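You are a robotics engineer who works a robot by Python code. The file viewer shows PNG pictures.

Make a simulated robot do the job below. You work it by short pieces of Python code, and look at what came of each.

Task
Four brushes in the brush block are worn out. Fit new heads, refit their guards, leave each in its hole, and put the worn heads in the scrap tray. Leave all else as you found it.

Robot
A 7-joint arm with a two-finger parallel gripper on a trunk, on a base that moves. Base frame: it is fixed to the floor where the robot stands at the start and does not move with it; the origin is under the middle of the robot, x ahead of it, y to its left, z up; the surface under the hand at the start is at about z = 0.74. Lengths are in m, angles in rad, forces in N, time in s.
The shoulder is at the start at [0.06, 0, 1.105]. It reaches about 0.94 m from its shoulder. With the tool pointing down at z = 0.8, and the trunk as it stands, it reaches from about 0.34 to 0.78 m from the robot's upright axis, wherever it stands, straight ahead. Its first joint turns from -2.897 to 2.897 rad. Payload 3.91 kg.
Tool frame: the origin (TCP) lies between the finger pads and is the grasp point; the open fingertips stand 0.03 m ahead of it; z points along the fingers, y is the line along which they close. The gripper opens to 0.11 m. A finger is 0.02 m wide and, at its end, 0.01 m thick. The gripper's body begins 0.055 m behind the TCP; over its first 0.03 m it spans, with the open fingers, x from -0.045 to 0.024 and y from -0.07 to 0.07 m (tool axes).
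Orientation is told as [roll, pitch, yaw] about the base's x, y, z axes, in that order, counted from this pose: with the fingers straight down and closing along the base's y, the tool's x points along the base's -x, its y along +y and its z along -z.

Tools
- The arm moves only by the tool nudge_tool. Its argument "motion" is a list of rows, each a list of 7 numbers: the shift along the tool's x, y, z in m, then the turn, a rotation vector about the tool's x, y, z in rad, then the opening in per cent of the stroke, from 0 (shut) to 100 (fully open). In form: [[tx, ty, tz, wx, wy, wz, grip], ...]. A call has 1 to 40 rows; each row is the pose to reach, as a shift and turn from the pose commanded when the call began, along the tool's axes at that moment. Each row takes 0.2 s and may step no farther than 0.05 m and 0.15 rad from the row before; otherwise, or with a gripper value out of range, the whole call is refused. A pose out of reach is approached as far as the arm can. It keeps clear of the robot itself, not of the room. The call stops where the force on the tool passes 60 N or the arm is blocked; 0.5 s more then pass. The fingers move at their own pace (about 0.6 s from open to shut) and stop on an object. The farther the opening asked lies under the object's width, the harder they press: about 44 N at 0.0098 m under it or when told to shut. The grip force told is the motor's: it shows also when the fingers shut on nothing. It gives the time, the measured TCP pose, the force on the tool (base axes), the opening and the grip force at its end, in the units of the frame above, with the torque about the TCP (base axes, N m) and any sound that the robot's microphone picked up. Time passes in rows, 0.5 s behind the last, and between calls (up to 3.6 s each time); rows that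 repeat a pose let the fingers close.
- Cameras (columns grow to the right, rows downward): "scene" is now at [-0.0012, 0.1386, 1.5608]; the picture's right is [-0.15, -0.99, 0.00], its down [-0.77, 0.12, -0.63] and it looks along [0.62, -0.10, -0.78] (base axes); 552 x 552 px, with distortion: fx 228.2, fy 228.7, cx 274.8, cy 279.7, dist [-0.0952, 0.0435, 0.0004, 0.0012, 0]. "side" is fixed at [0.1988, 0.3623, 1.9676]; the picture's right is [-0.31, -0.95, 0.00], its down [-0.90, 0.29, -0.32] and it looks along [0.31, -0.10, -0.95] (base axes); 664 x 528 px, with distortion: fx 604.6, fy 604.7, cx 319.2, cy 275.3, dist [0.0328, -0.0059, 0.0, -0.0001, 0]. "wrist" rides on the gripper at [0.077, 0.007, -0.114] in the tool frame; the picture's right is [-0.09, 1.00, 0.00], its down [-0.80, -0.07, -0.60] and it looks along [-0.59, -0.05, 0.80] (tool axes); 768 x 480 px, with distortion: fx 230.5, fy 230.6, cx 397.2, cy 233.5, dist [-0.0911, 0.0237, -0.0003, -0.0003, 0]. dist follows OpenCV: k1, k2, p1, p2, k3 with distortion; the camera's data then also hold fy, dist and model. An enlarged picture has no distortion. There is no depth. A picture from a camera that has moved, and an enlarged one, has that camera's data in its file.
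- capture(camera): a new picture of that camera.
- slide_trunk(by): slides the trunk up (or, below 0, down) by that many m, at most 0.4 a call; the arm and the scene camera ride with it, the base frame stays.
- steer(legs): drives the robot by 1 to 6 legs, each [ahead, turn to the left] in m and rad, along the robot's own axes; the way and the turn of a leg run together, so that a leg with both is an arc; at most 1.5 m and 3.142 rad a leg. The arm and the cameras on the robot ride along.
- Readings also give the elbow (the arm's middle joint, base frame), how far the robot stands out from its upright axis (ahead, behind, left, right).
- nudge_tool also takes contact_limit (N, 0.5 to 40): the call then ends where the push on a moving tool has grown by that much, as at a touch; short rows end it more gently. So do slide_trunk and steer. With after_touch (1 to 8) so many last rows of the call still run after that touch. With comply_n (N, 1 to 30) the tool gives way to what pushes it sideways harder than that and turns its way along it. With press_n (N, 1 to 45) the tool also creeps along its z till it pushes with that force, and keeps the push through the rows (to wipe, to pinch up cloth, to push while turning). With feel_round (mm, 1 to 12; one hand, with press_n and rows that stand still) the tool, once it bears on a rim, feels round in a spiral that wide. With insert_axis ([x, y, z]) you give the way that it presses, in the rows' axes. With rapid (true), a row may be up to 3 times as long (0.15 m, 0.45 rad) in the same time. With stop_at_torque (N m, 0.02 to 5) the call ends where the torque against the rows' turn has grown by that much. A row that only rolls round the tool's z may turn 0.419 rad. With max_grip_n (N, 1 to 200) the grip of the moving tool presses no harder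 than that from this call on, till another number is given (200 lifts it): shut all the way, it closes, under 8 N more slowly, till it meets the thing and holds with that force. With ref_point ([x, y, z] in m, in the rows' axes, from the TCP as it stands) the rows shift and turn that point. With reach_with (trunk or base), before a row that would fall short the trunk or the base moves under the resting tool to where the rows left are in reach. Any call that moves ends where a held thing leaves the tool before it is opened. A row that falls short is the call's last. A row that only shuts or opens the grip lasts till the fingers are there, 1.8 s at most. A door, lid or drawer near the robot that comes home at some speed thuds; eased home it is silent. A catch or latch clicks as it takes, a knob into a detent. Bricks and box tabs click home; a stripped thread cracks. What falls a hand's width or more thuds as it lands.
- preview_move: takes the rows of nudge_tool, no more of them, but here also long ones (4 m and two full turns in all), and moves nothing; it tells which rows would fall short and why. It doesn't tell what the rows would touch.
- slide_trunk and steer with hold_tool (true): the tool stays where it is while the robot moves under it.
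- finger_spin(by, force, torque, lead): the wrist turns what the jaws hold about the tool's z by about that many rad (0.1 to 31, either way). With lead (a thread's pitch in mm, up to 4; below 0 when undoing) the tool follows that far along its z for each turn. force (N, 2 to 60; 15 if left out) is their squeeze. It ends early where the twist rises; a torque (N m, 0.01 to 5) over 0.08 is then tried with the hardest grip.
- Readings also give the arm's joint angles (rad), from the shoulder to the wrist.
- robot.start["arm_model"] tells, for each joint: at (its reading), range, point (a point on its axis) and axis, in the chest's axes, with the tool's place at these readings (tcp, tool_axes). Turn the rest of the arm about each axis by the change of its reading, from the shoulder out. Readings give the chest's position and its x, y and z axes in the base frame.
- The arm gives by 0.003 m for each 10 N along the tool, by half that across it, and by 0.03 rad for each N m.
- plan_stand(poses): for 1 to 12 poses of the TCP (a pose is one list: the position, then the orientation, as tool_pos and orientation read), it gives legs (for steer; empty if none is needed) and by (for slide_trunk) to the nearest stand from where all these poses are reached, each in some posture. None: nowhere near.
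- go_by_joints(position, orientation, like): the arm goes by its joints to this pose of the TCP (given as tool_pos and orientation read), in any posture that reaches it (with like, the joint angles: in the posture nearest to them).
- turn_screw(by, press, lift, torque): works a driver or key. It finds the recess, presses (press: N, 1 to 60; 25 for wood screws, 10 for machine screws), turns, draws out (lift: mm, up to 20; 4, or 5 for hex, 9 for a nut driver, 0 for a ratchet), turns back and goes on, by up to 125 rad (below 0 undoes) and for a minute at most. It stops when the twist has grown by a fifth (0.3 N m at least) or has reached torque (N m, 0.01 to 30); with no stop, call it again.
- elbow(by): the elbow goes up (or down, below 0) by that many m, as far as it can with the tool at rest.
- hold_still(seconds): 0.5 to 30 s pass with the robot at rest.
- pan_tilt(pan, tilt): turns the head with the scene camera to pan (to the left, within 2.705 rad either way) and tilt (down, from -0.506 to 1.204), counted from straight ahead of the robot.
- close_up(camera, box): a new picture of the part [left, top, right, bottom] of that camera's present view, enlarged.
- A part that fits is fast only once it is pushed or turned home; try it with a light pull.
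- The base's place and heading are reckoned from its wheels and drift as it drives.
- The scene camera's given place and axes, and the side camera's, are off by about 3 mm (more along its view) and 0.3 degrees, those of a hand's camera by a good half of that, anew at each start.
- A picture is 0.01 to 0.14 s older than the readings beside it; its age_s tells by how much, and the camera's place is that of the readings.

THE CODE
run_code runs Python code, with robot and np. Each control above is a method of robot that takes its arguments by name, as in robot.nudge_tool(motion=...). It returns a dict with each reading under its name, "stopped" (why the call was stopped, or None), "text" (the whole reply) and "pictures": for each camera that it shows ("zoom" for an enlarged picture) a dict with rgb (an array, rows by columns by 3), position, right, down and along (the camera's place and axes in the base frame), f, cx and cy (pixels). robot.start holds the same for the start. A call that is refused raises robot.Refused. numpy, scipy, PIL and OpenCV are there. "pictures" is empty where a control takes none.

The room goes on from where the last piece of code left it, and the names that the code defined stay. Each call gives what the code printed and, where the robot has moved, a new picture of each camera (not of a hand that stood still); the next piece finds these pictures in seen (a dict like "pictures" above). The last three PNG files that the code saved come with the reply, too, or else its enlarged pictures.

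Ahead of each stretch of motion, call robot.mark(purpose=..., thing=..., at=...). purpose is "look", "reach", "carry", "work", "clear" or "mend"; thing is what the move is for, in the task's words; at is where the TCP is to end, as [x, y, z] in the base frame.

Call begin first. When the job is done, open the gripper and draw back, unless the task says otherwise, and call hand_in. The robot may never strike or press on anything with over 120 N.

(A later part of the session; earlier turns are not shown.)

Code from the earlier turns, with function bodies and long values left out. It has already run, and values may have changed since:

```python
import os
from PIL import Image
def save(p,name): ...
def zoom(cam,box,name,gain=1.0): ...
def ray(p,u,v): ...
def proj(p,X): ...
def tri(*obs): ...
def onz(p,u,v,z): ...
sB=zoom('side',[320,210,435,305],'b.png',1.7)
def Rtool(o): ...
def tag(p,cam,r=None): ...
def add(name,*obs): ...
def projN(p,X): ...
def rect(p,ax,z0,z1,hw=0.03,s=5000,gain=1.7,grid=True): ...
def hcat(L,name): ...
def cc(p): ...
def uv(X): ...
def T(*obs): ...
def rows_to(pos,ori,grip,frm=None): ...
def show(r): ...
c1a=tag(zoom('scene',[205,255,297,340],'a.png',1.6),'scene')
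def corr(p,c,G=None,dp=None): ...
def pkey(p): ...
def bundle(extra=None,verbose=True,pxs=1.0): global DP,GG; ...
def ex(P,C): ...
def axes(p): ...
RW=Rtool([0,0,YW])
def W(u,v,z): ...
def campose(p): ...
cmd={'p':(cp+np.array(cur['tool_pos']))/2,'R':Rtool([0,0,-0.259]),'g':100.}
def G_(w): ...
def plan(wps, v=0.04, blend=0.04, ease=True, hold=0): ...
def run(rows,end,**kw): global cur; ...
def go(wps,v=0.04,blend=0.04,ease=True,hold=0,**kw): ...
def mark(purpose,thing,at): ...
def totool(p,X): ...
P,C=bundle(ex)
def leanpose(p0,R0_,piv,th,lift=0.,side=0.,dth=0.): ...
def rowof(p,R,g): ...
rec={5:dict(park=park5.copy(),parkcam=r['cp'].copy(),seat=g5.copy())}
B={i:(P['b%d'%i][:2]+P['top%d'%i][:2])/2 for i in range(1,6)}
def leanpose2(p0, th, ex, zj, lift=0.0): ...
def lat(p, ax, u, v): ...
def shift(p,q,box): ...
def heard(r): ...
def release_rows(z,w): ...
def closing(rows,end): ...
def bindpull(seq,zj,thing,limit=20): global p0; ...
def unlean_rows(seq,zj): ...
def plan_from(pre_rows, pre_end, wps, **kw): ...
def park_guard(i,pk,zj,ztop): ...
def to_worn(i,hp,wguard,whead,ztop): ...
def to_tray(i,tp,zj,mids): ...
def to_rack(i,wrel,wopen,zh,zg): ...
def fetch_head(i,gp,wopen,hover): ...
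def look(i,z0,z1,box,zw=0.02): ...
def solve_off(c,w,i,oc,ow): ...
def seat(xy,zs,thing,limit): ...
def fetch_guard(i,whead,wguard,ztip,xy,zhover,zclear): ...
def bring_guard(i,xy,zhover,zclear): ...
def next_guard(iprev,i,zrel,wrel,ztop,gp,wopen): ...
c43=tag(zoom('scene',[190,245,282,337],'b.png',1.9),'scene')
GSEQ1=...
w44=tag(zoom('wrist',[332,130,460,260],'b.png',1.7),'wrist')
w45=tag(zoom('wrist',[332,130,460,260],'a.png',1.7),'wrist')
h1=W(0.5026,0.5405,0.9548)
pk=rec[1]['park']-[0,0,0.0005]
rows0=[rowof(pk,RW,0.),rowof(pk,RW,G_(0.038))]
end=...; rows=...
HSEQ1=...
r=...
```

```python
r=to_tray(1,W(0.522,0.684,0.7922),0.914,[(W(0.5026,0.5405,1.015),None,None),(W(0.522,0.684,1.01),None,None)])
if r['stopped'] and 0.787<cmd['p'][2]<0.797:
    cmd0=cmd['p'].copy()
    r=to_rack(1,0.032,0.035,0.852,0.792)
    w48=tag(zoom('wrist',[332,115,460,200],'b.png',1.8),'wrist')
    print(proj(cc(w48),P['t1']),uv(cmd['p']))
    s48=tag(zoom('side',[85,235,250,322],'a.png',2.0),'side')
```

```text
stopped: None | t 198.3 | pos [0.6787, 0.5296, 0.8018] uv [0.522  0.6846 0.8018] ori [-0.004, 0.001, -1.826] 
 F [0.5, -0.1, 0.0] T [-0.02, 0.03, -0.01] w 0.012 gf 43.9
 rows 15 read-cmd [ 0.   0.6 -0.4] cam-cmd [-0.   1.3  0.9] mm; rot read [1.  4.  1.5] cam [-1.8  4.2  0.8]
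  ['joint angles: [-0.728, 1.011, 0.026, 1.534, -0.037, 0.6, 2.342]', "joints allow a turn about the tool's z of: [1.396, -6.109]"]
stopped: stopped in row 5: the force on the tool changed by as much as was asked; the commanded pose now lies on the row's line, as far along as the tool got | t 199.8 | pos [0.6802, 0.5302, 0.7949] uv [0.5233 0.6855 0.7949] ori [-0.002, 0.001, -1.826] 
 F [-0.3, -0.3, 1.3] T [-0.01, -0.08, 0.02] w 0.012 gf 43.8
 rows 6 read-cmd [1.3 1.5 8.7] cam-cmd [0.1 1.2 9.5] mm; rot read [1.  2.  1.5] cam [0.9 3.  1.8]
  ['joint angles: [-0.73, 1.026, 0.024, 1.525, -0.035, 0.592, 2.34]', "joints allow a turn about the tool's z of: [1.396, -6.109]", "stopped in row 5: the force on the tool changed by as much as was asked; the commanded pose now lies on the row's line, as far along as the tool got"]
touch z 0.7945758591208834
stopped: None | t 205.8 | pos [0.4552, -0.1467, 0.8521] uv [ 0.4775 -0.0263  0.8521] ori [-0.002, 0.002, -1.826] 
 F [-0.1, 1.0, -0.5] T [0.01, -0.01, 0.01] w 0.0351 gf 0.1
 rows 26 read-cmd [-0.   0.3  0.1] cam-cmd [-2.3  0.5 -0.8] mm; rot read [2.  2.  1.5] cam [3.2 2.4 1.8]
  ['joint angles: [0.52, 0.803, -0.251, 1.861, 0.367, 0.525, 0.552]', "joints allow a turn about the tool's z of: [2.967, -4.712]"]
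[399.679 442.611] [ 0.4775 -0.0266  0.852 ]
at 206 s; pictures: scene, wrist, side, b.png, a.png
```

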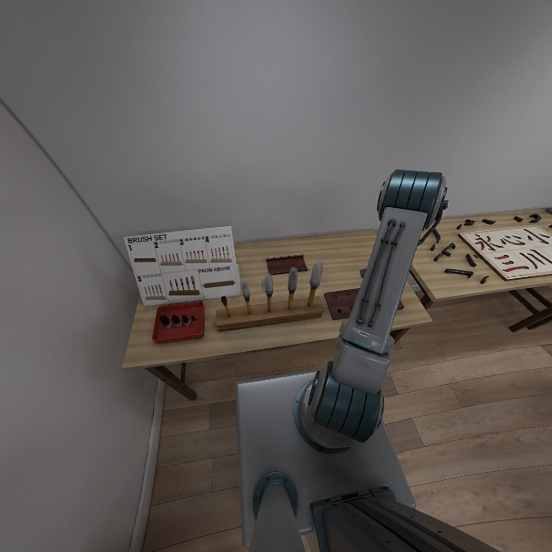

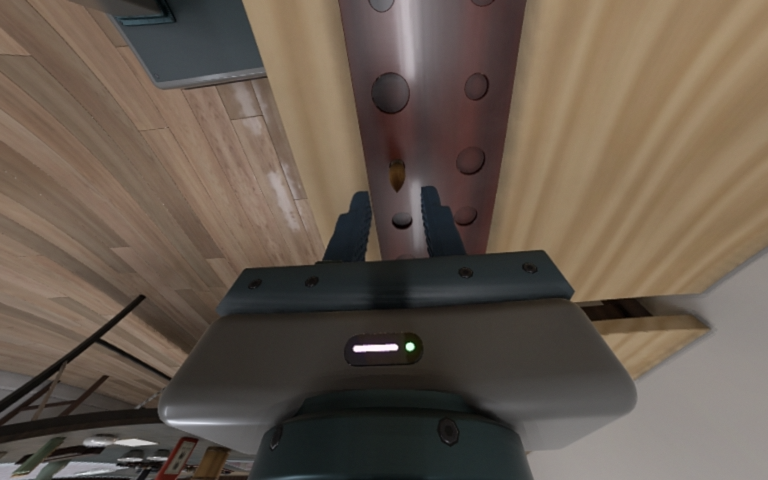

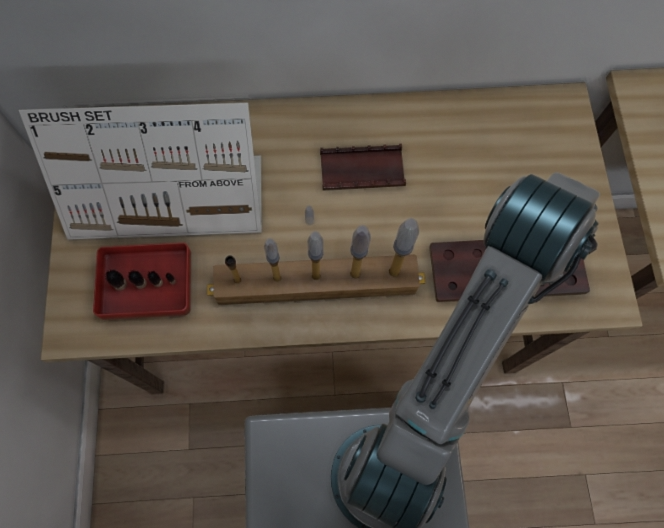

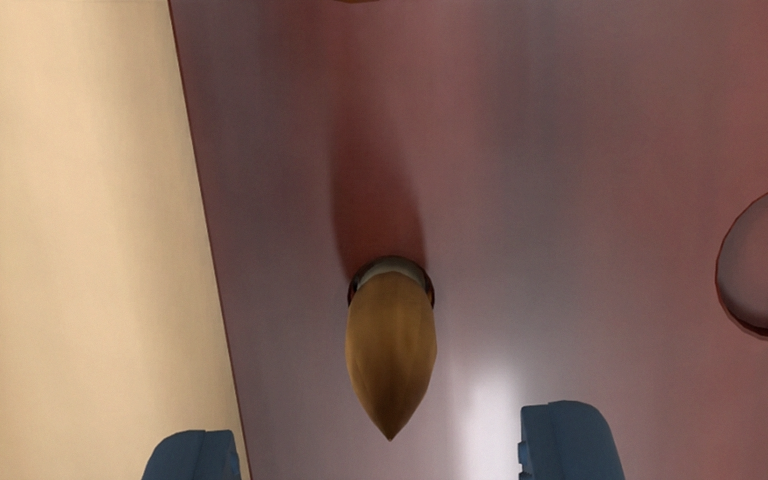

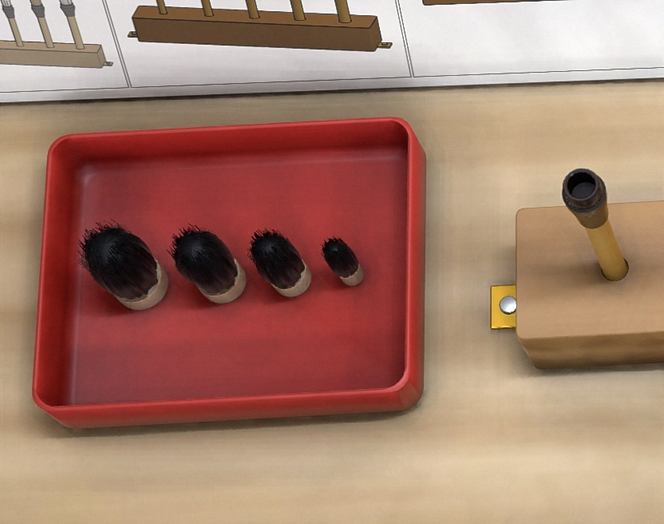

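```python
gp=W(0.4790,-0.0268,0.794); hv=W(0.5020,0.5412,0.977)
mark('reach','new head for brush 1',gp)
r=run(*closing(*plan([(gp,None,G_(0.030))],v=0.03)),max_grip_n=30)
w49=tag(zoom('wrist',[332,140,460,270],'x.png',1.8),'wrist'); os.remove('x.png')
if 0.010<r['gripper_width']<0.016:
    mark('carry','new head to brush 1',hv)
    r=go([(W(0.479,-0.0268,0.96),None,None),(W(0.485,0.12,1.108),None,None),(W(0.502,0.30,1.105),None,None),(W(0.502,0.5412,1.06),None,None),(hv,None,None)],v=0.046,blend=[0.10,0.07,0.07,0.04])
    w50,c50=look(1,0.875,0.975,[190,245,282,337])
```

```text
stopped: None | t 208.1 | pos [0.4575, -0.147, 0.7936] uv [ 0.4798 -0.026   0.7936] ori [-0.003, 0.004, -1.826] 
 F [-0.6, 0.1, -0.2] T [0.01, 0.0, -0.01] w 0.0128 gf 27.2
 rows 5 read-cmd [ 0.8  0.8 -0.4] cam-cmd [0.8 2.2 0.2] mm; rot read [4.  3.  1.5] cam [3.1 3.2 1.6]
  ['joint angles: [0.553, 0.932, -0.204, 1.819, 0.398, 0.436, 0.527]', "joints allow a turn about the tool's z of: [3.142, -4.712]"]
stopped: None | t 212.8 | pos [0.6238, 0.3977, 0.9761] uv [0.5024 0.543  0.9761] ori [0.0, 0.002, -1.826] 
 F [-0.3, 0.7, -0.8] T [0.01, 0.01, 0.03] w 0.0128 gf 27.6
 rows 21 read-cmd [ 0.4  1.8 -0.9] cam-cmd [ 0.   1.5 -0.4] mm; rot read [2.  0.  1.5] cam [3.2 0.8 3.1]
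  ['joint angles: [-0.569, 0.487, -0.023, 1.948, 0.019, 0.707, 2.101]', "joints allow a turn about the tool's z of: [1.745, -6.109]"]
right of scene [ 0.2201 -0.9755] right of wrist [-0.9956  0.0938]
at 213 s; pictures: scene, wrist, side, a.png, b.png, c.png
```

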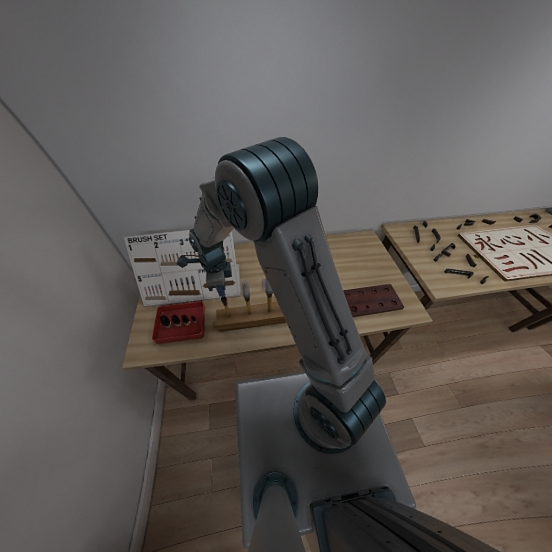

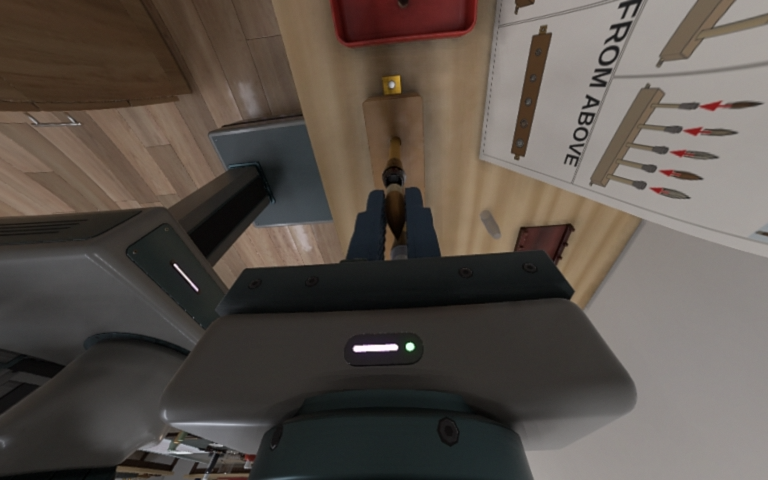

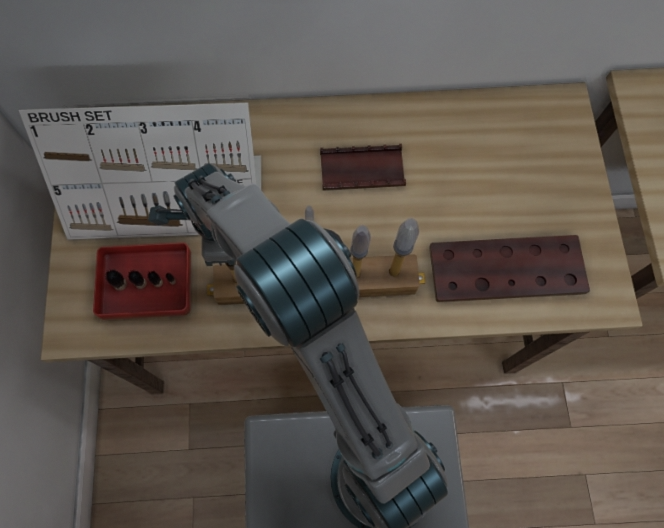

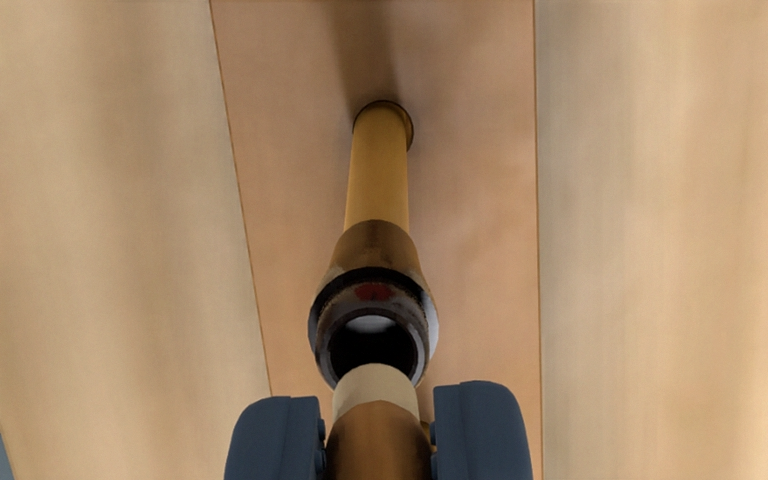

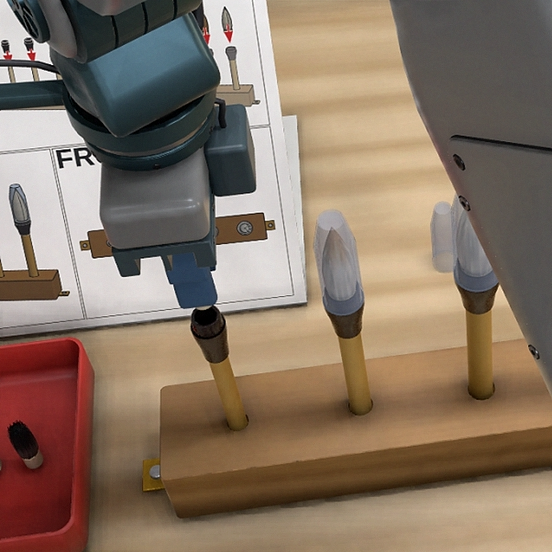

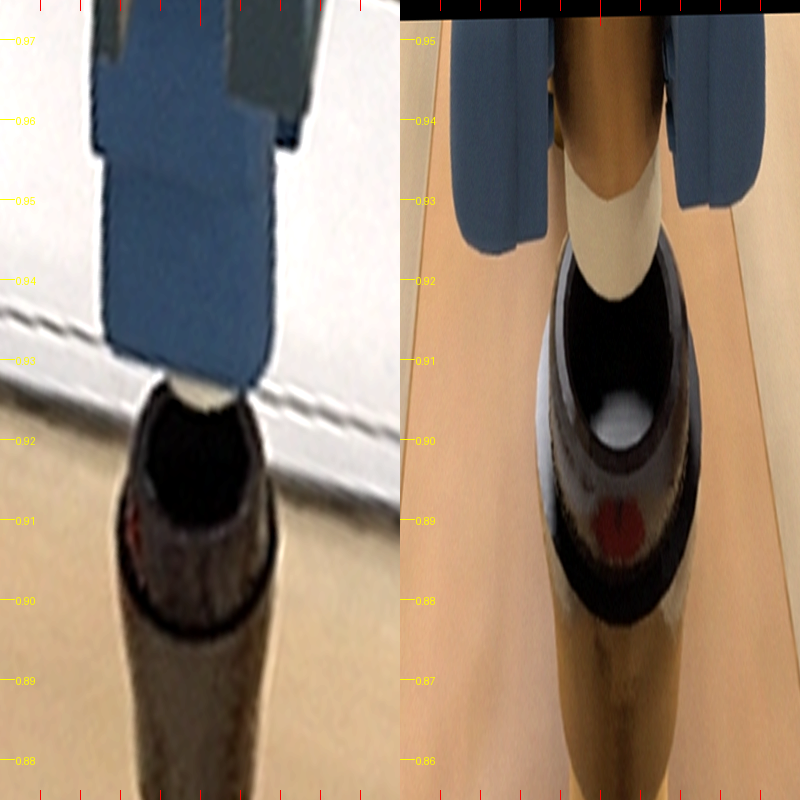

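```python
d=solve_off(c50,w50,1,1.4,-0.6); a1=cmd['p'][:2]-d
r=seat(a1,[0.973,0.969,0.965,0.961,0.957,0.953,0.950,0.947,0.9445],'new head into the ferrule of brush 1',8)
w51,c51=look(1,0.865,0.965,[190,245,282,337])
```

```text
offset uv mm [ 0.4776 -1.3274]
stopped: stopped in row 9: the force on the tool changed by as much as was asked; the commanded pose now lies on the row's line, as far along as the tool got | t 215.2 | pos [0.6236, 0.3983, 0.951] uv [0.502  0.5436 0.951 ] ori [0.003, 0.001, -1.826] 
 F [-0.3, -0.3, 2.1] T [0.0, -0.1, 0.01] w 0.0127 gf 26.9
 rows 9 read-cmd [0.5 1.  6.5] cam-cmd [-0.2  1.5  6.1] mm; rot read [ 1.  -3.   1.5] cam [ 1.8 -1.   2.6]
  ['joint angles: [-0.574, 0.536, -0.026, 1.958, 0.023, 0.644, 2.101]', "joints allow a turn about the tool's z of: [1.745, -6.109]", 'heard: snap', "stopped in row 9: the force on the tool changed by as much as was asked; the commanded pose now lies on the row's line, as far along as the tool got"]
z 0.9505533684742338 0.951 ['heard: snap']
right of scene [ 0.2201 -0.9755] right of wrist [-0.9968  0.0805]
at 215 s; pictures: scene, wrist, side, a.png, b.png, c.png
```

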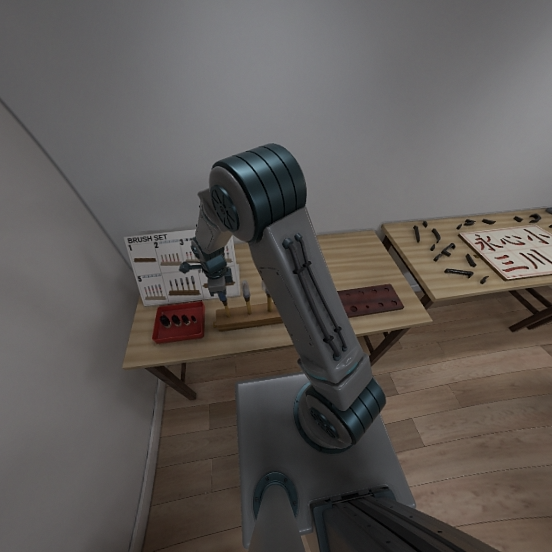

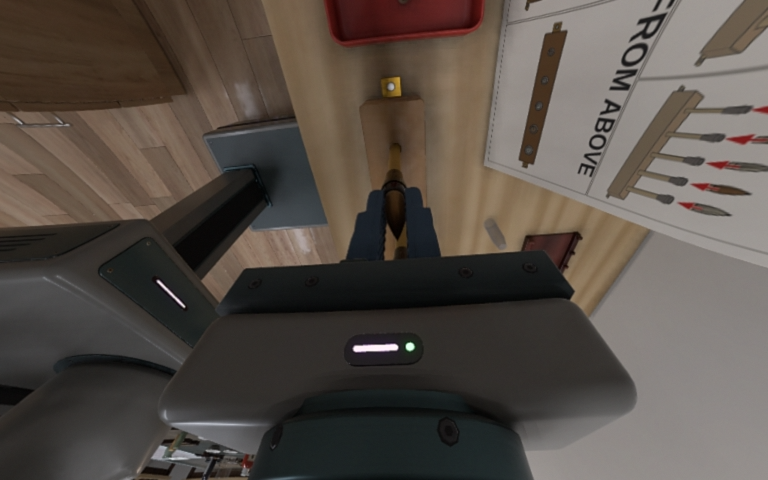

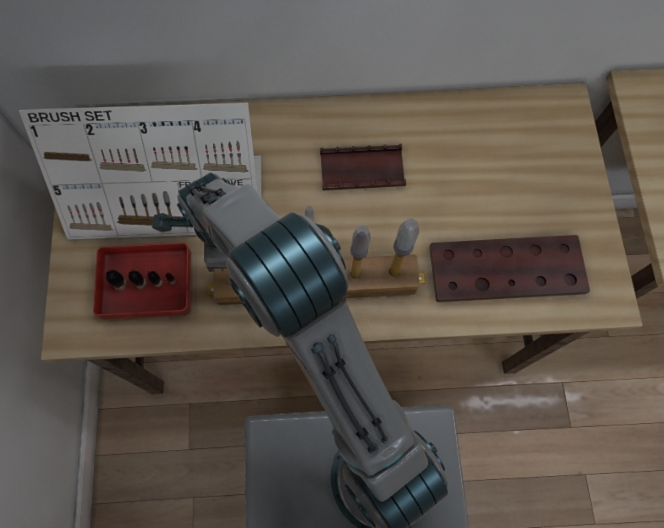

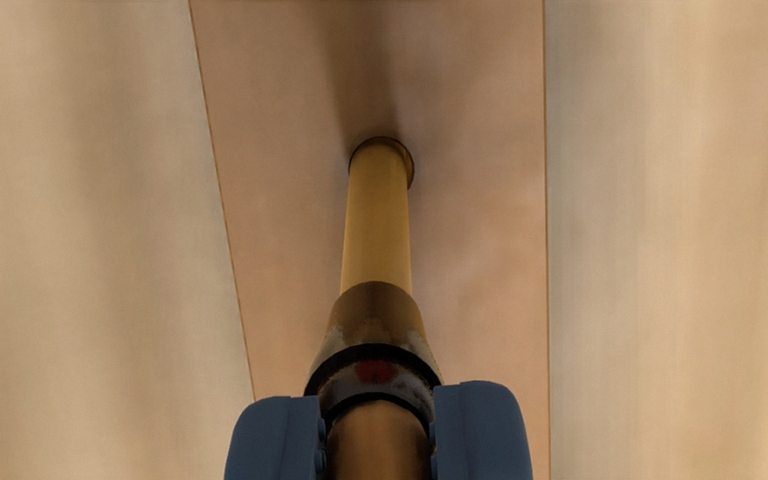

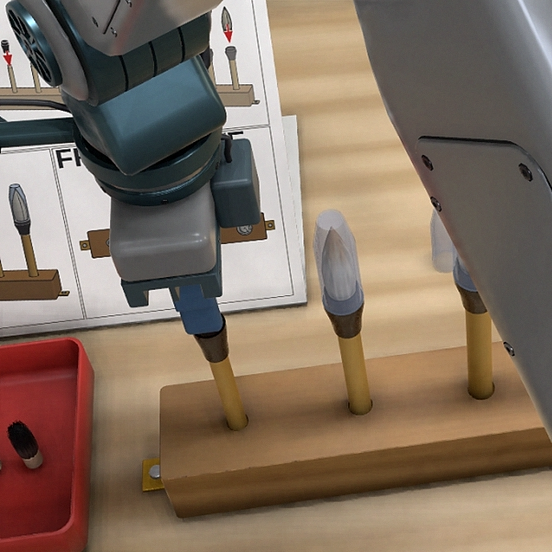

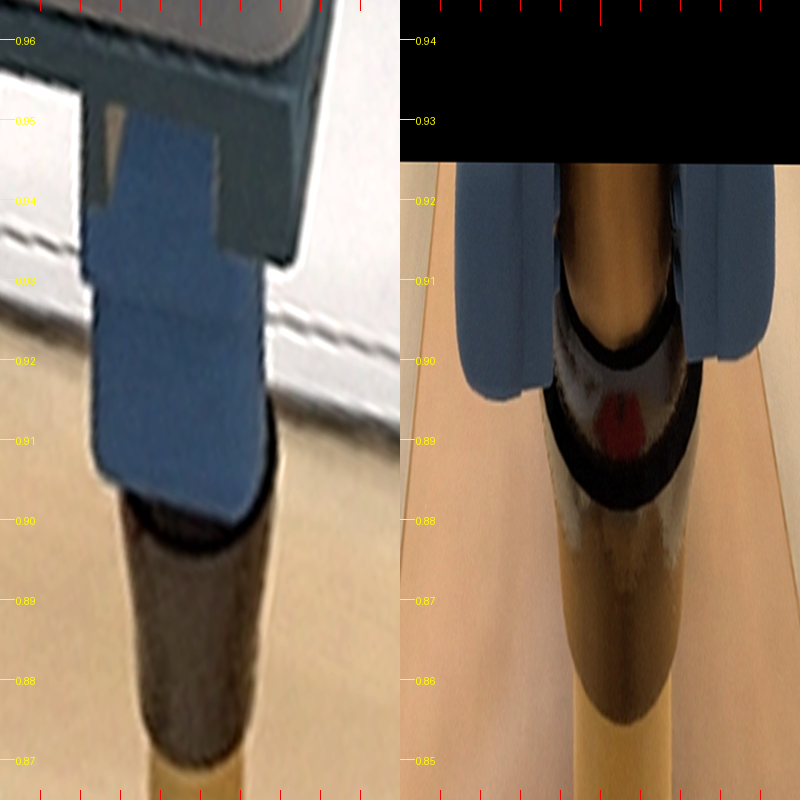

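```python
r=fetch_guard(1,0.034,0.036,0.985,None,None,None)
w52=tag(zoom('wrist',[332,130,460,260],'x.png',1.7),'wrist'); os.remove('x.png')
if abs(r['gripper_width']-0.0203)<0.001:
    r=bring_guard(1,W(0.5016,0.5410,0)[:2],1.000,1.024)
    w53,c53=look(1,0.89,0.99,[190,245,282,337])
    print('guard in hand vs before',shift(w44,w52,(335,385,430,460)))
```

```text
stopped: None | t 220.1 | pos [0.7281, 0.2119, 0.7862] uv [0.6504 0.3898 0.7862] ori [0.001, 0.001, -1.824] 
 F [-0.1, -0.2, 0.4] T [0.02, -0.01, -0.01] w 0.0203 gf 17.0
 rows 16 read-cmd [0.4 1.8 1.9] cam-cmd [0.2 1.1 0. ] mm; rot read [ 1.  -1.   3.5] cam [ 0.6 -1.5  2.7]
  ['joint angles: [-0.209, 1.019, -0.063, 1.592, 0.106, 0.532, 1.651]', "joints allow a turn about the tool's z of: [2.094, -5.585]"]
stopped: None | t 223.1 | pos [0.6216, 0.398, 1.0018] uv [0.5002 0.5428 1.0018] ori [0.0, 0.0, -1.823] 
 F [-0.5, 0.3, 0.1] T [-0.01, 0.01, -0.03] w 0.0202 gf 16.8
 rows 13 read-cmd [-1.4  1.8  1.8] cam-cmd [-2.   0.9  1.7] mm; rot read [0.  0.  4.5] cam [0.2 0.1 2.3]
  ['joint angles: [-0.6, 0.442, -0.063, 1.936, 0.04, 0.764, 2.084]', "joints allow a turn about the tool's z of: [1.745, -6.109]"]
right of scene [ 0.2198 -0.9755] right of wrist [-0.998   0.0624]
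guard in hand vs before (np.float32(-7.63), np.float32(-11.52), -0.316)
at 223 s; pictures: scene, wrist, side, a.png, b.png, c.png
```

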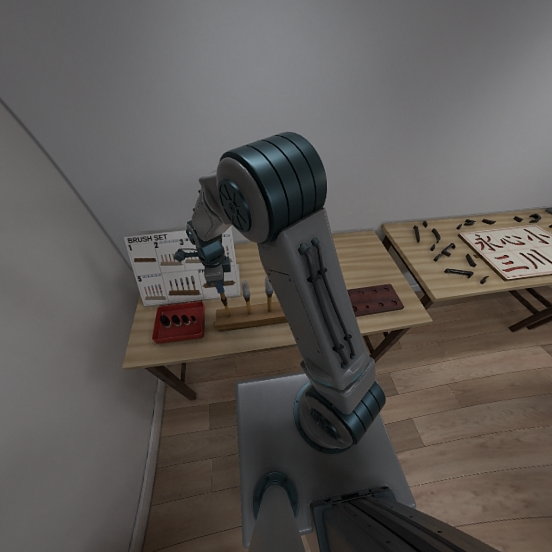

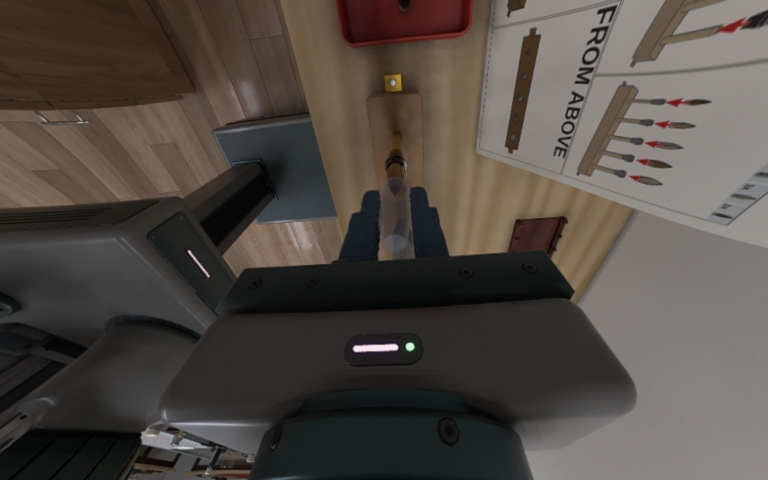

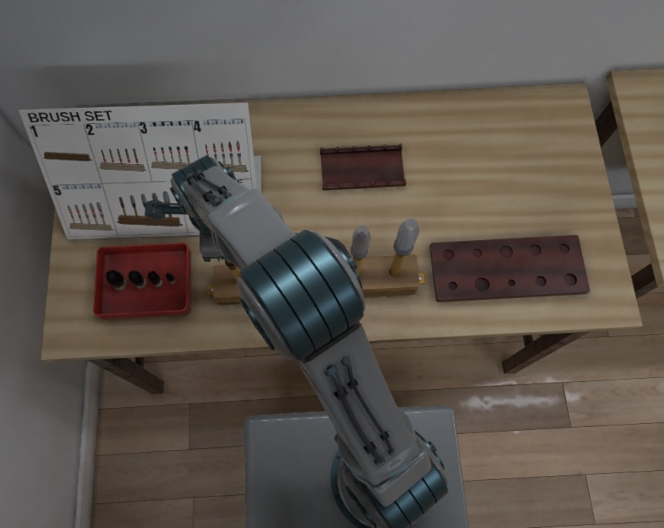

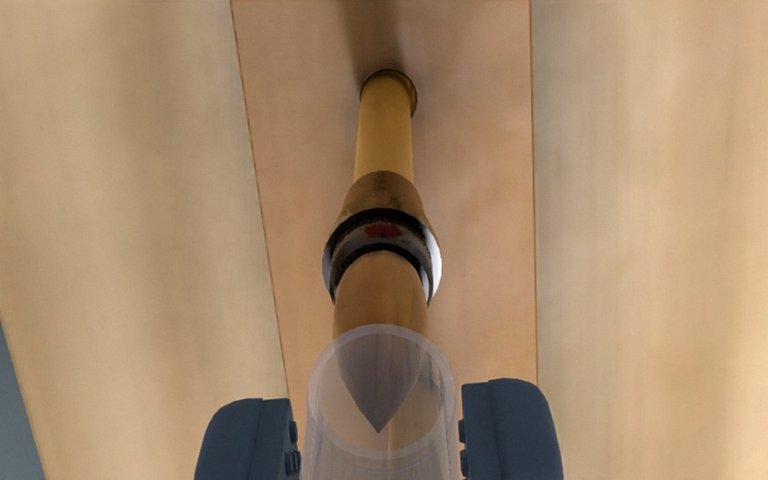

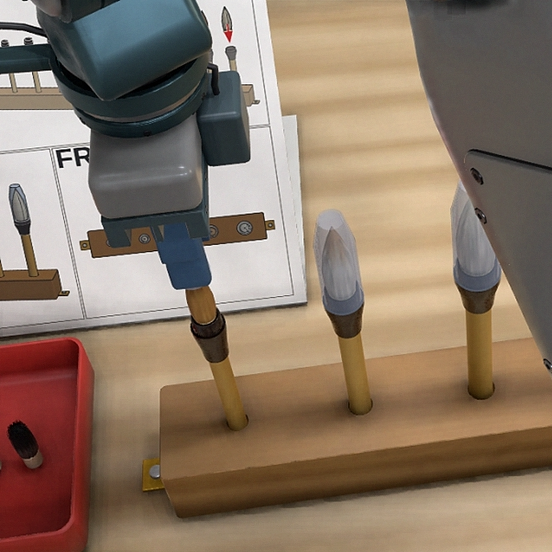

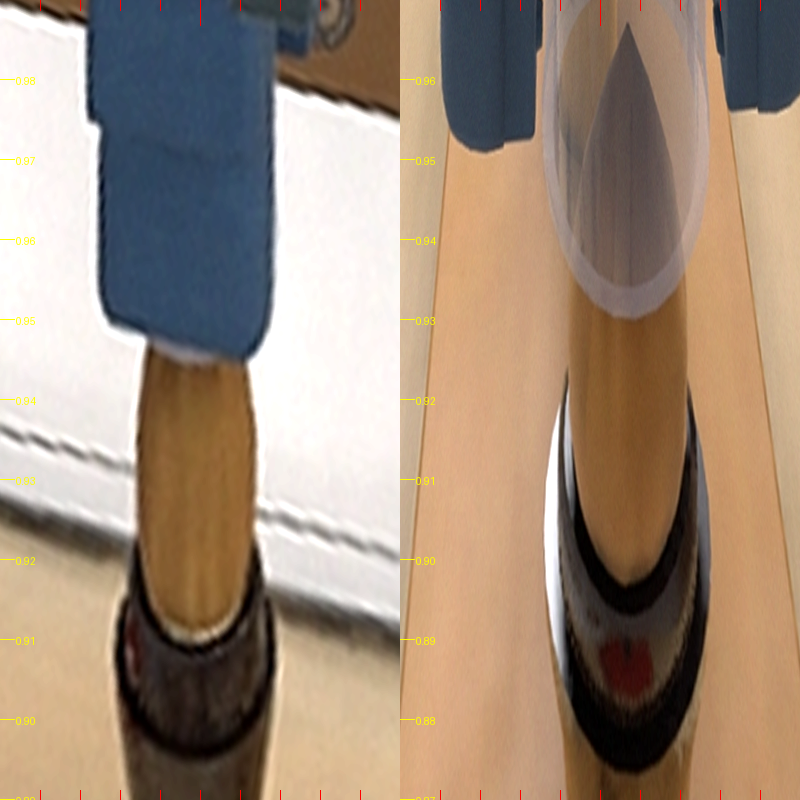

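```python
im=lambda p,box,g=1.7:Image.fromarray(np.clip(p['rgb']*g,0,255).astype(np.uint8)).crop(box).resize(((box[2]-box[0])*3,(box[3]-box[1])*3),Image.BICUBIC)
hcat([im(w44,(300,160,460,470)),im(w45,(300,160,460,470)),im(w52,(300,160,460,470))],'a.png')
hcat([rect(c43,B[1],0.85,0.99,s=7000,hw=0.025,gain=2.0),rect(c53,B[1],0.85,0.99,s=7000,hw=0.025,gain=2.0)],'b.png')
```

```text
at 223 s; pictures: a.png, b.png
```

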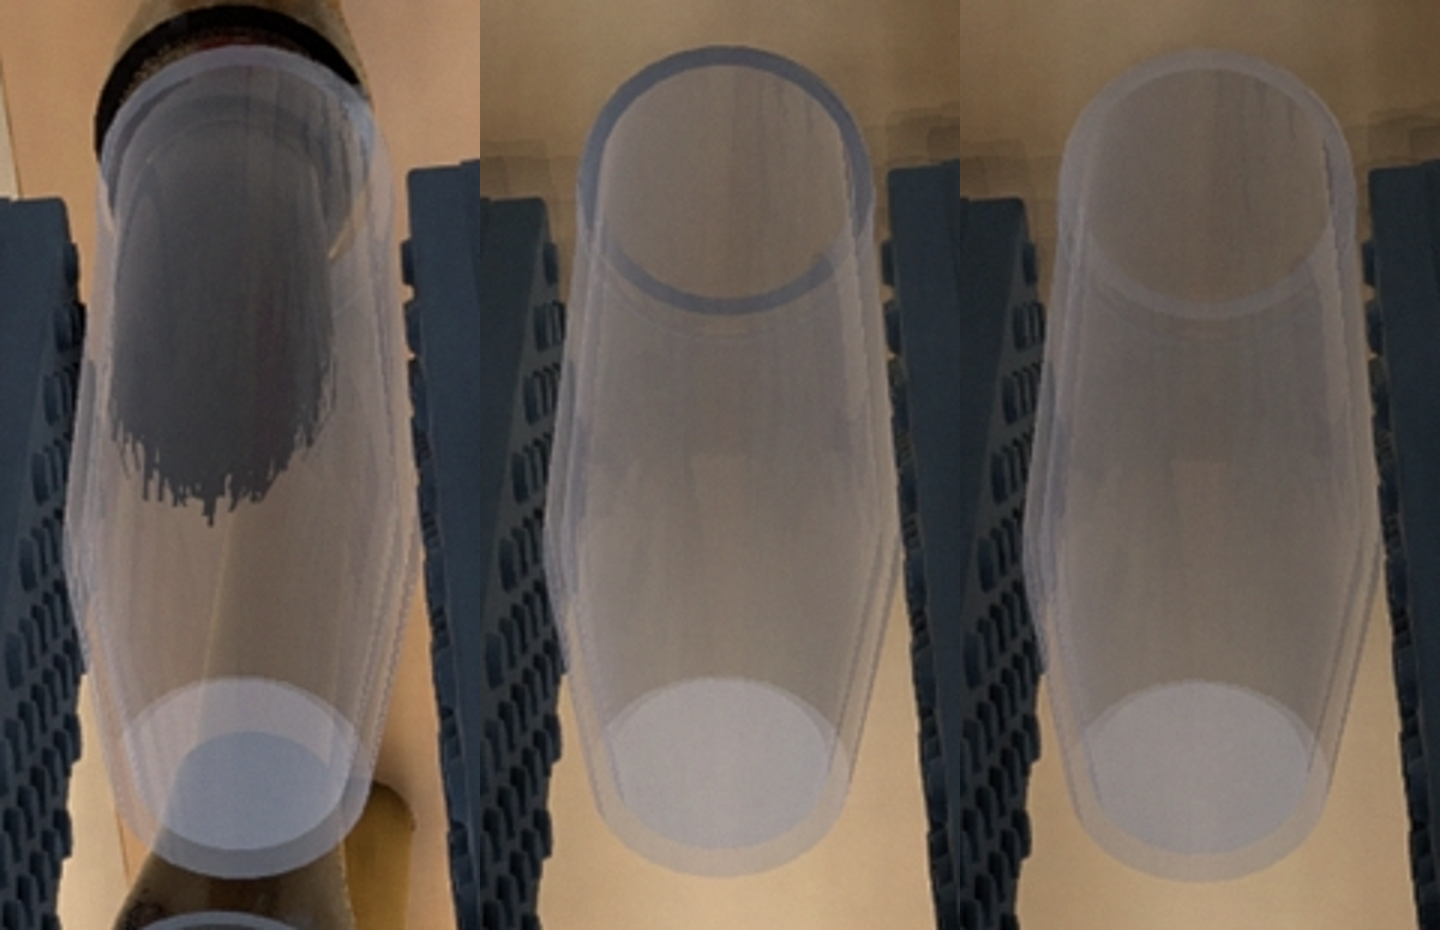

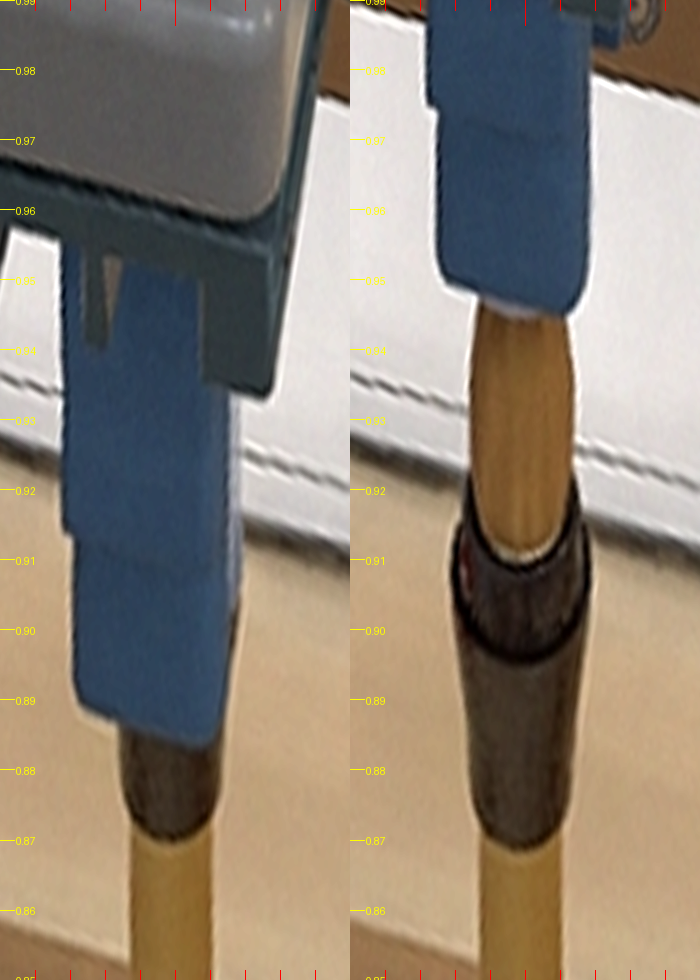

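```python
d=solve_off(c53,w53,1,0.0,-0.2); b1=cmd['p'][:2]-d
r=seat(b1,[0.992,0.982,0.973,0.967,0.963,0.959,0.955,0.952,0.949,0.947,0.9455,0.9455],'guard onto the ferrule of brush 1',11)
w54,c54=look(1,0.865,0.965,[190,245,282,337])
```

```text
offset uv mm [0.2033 0.0458]
stopped: stopped in row 12: the force on the tool changed by as much as was asked; the commanded pose now lies on the row's line, as far along as the tool got | t 226.6 | pos [0.6233, 0.3975, 0.9522] uv [0.502  0.5427 0.9522] ori [0.002, 0.002, -1.821] 
 F [-0.7, 0.3, 2.0] T [0.01, -0.02, -0.03] w 0.0202 gf 16.4
 rows 12 read-cmd [0.6 1.8 6.7] cam-cmd [0.6 1.8 6.8] mm; rot read [ 2.  -2.   6.5] cam [-0.5 -2.1  4.2]
  ['joint angles: [-0.576, 0.531, -0.031, 1.962, 0.026, 0.648, 2.094]', "joints allow a turn about the tool's z of: [1.745, -6.109]", 'heard: snap', "stopped in row 12: the force on the tool changed by as much as was asked; the commanded pose now lies on the row's line, as far along as the tool got"]
z 0.952328101903577 0.9522 ['heard: snap']
right of scene [ 0.2201 -0.9755] right of wrist [-0.9962  0.0875]
at 227 s; pictures: scene, wrist, side, a.png, b.png, c.png
```

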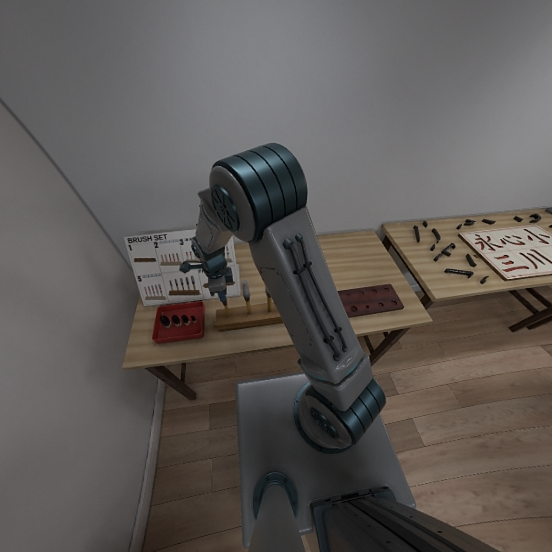

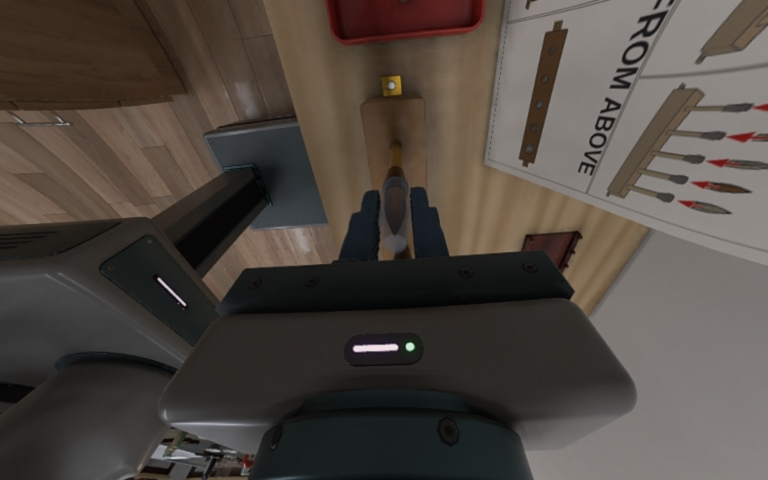

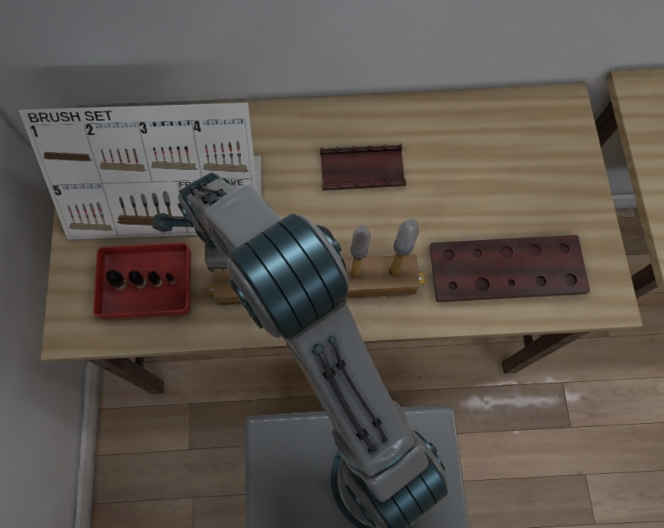

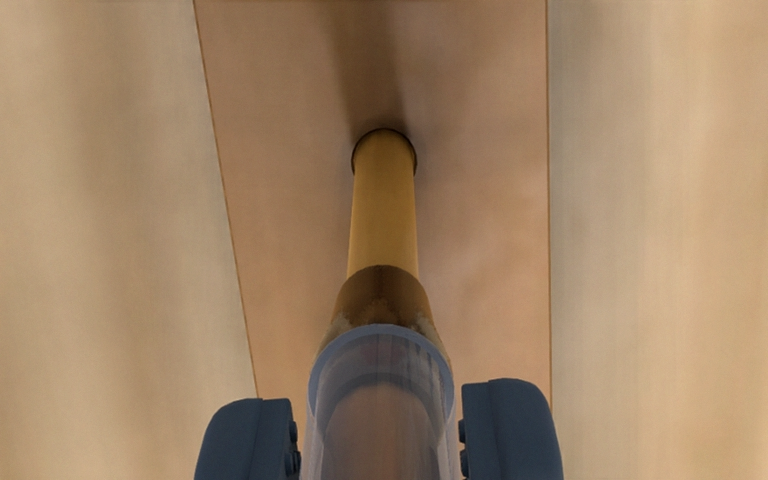

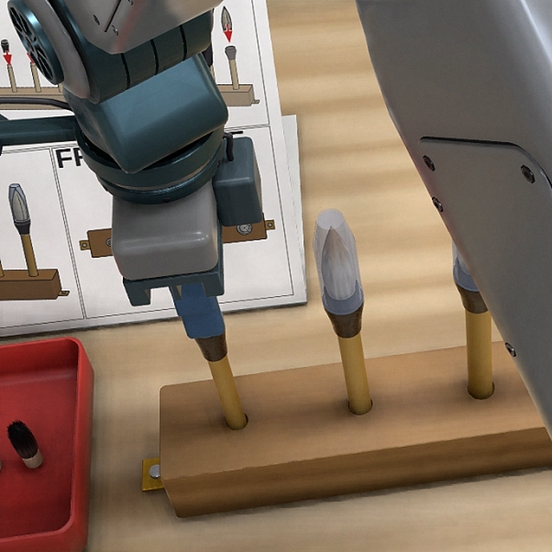

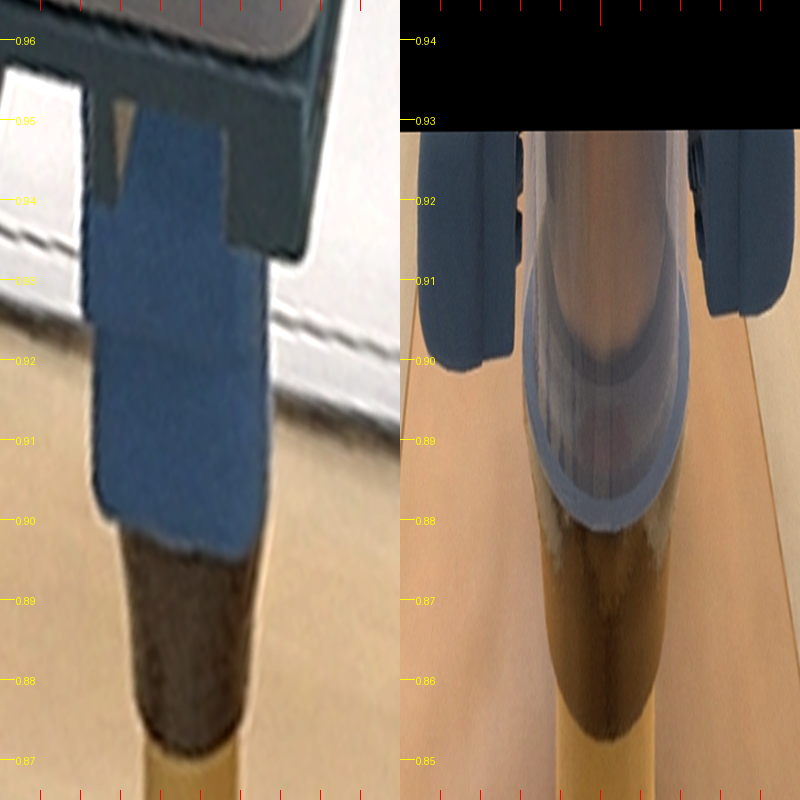

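```python
x0=cmd['p'][:2].copy(); fin=W(0.47,0.58,1.15)
mark('clear','guard of brush 1',fin)
rows0=[rowof(cmd['p'],RW,G_(0.040))]; cmd['g']=G_(0.040)
rows,end=plan([(np.r_[x0,1.06],None,G_(0.06)),(fin,None,100.)],v=0.04,blend=0.04)
r=run(rows0+rows,end)
cF=tag(zoom('scene',[145,245,285,350],'a.png',1.8),'scene')
sF2=tag(zoom('side',[300,200,450,320],'b.png',1.8),'side')
wF=tag(zoom('wrist',[330,110,530,260],'c.png',1.6),'wrist')
```

```text
stopped: None | t 229.0 | pos [0.6011, 0.4432, 1.1507] uv [0.4689 0.5813 1.1507] ori [0.005, -0.001, -1.826] 
 F [-0.3, -0.2, -0.2] T [-0.05, 0.02, 0.01] w 0.1102 gf 0.1
 rows 9 read-cmd [-1.1  1.3  0.7] cam-cmd [-0.7  1.9  0.3] mm; rot read [-1.  -5.   1.5] cam [ 2.5 -3.7  2. ]
  ['joint angles: [-0.677, 0.243, -0.023, 1.752, 0.005, 1.145, 2.222]', "joints allow a turn about the tool's z of: [0.873, -6.109]"]
at 229 s; pictures: scene, wrist, side, a.png, b.png, c.png
```

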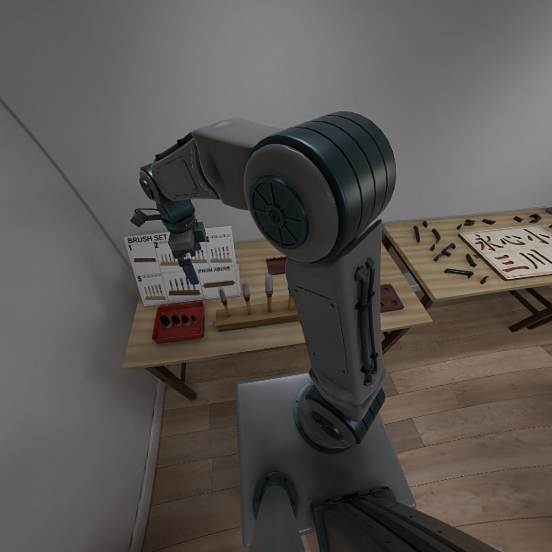

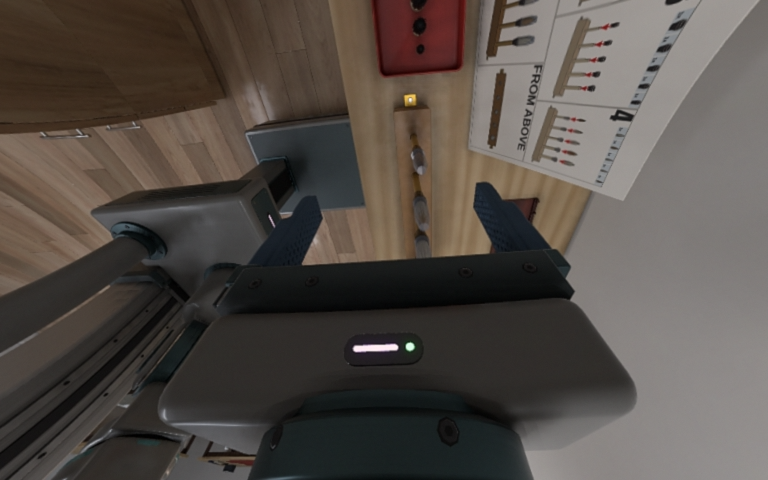

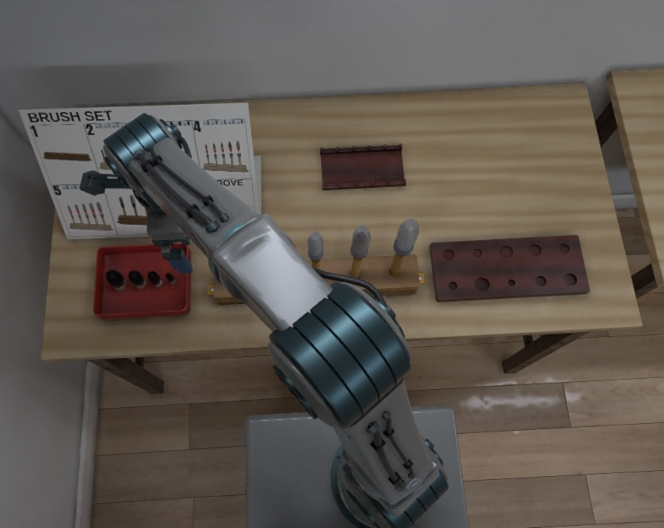

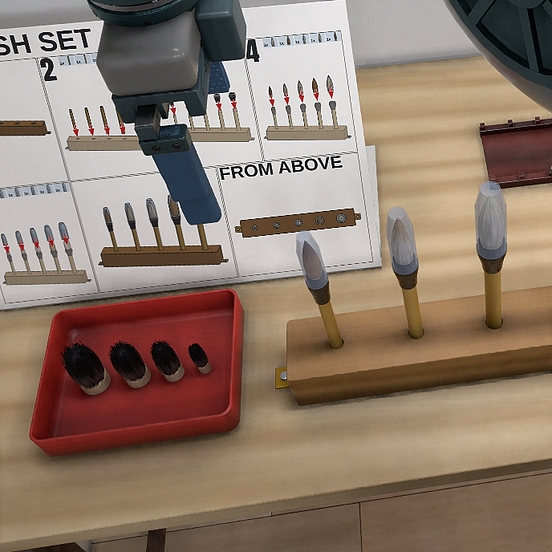

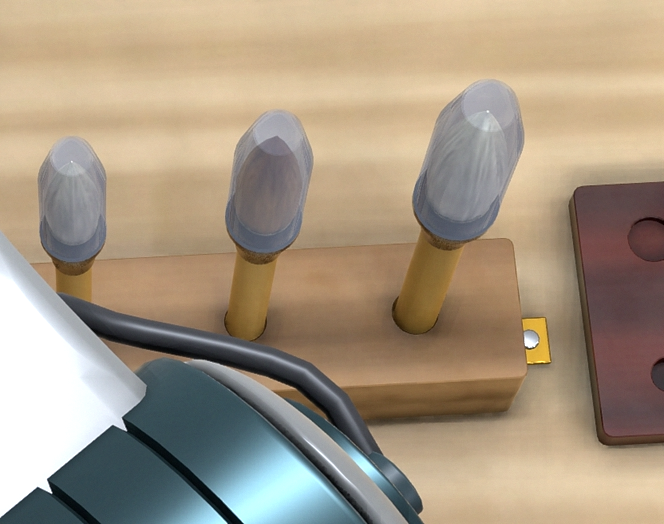

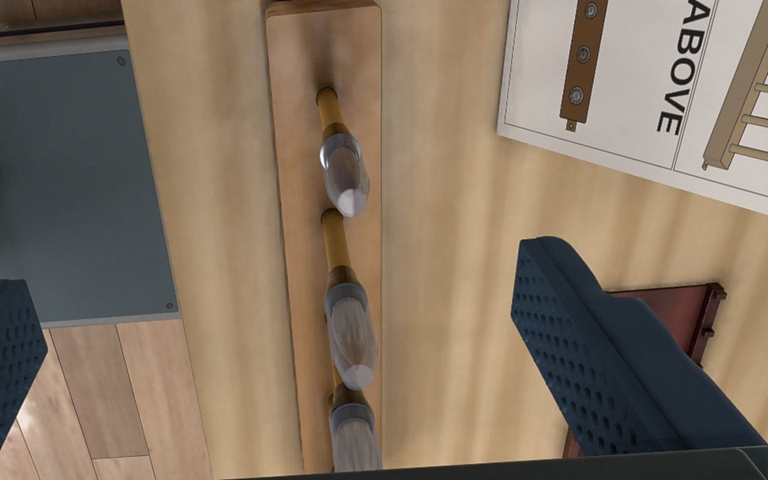

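```python
cZ=tag(zoom('scene',[205,255,297,340],'x.png',1.6),'scene'); os.remove('x.png')
L=[]
for i in (1,2,3): L+=[rect(c1a,B[i],0.86,1.03,s=5000,hw=0.022),rect(cZ,B[i],0.86,1.03,s=5000,hw=0.022)]
hcat(L,'a.png')
L=[]
for i in (4,5): L+=[rect(sB,B[i],0.84,1.08,s=3500,hw=0.026),rect(sF2,B[i],0.84,1.08,s=3500,hw=0.026)]
hcat(L,'b.png')
```

```text
at 229 s; pictures: a.png, b.png
```

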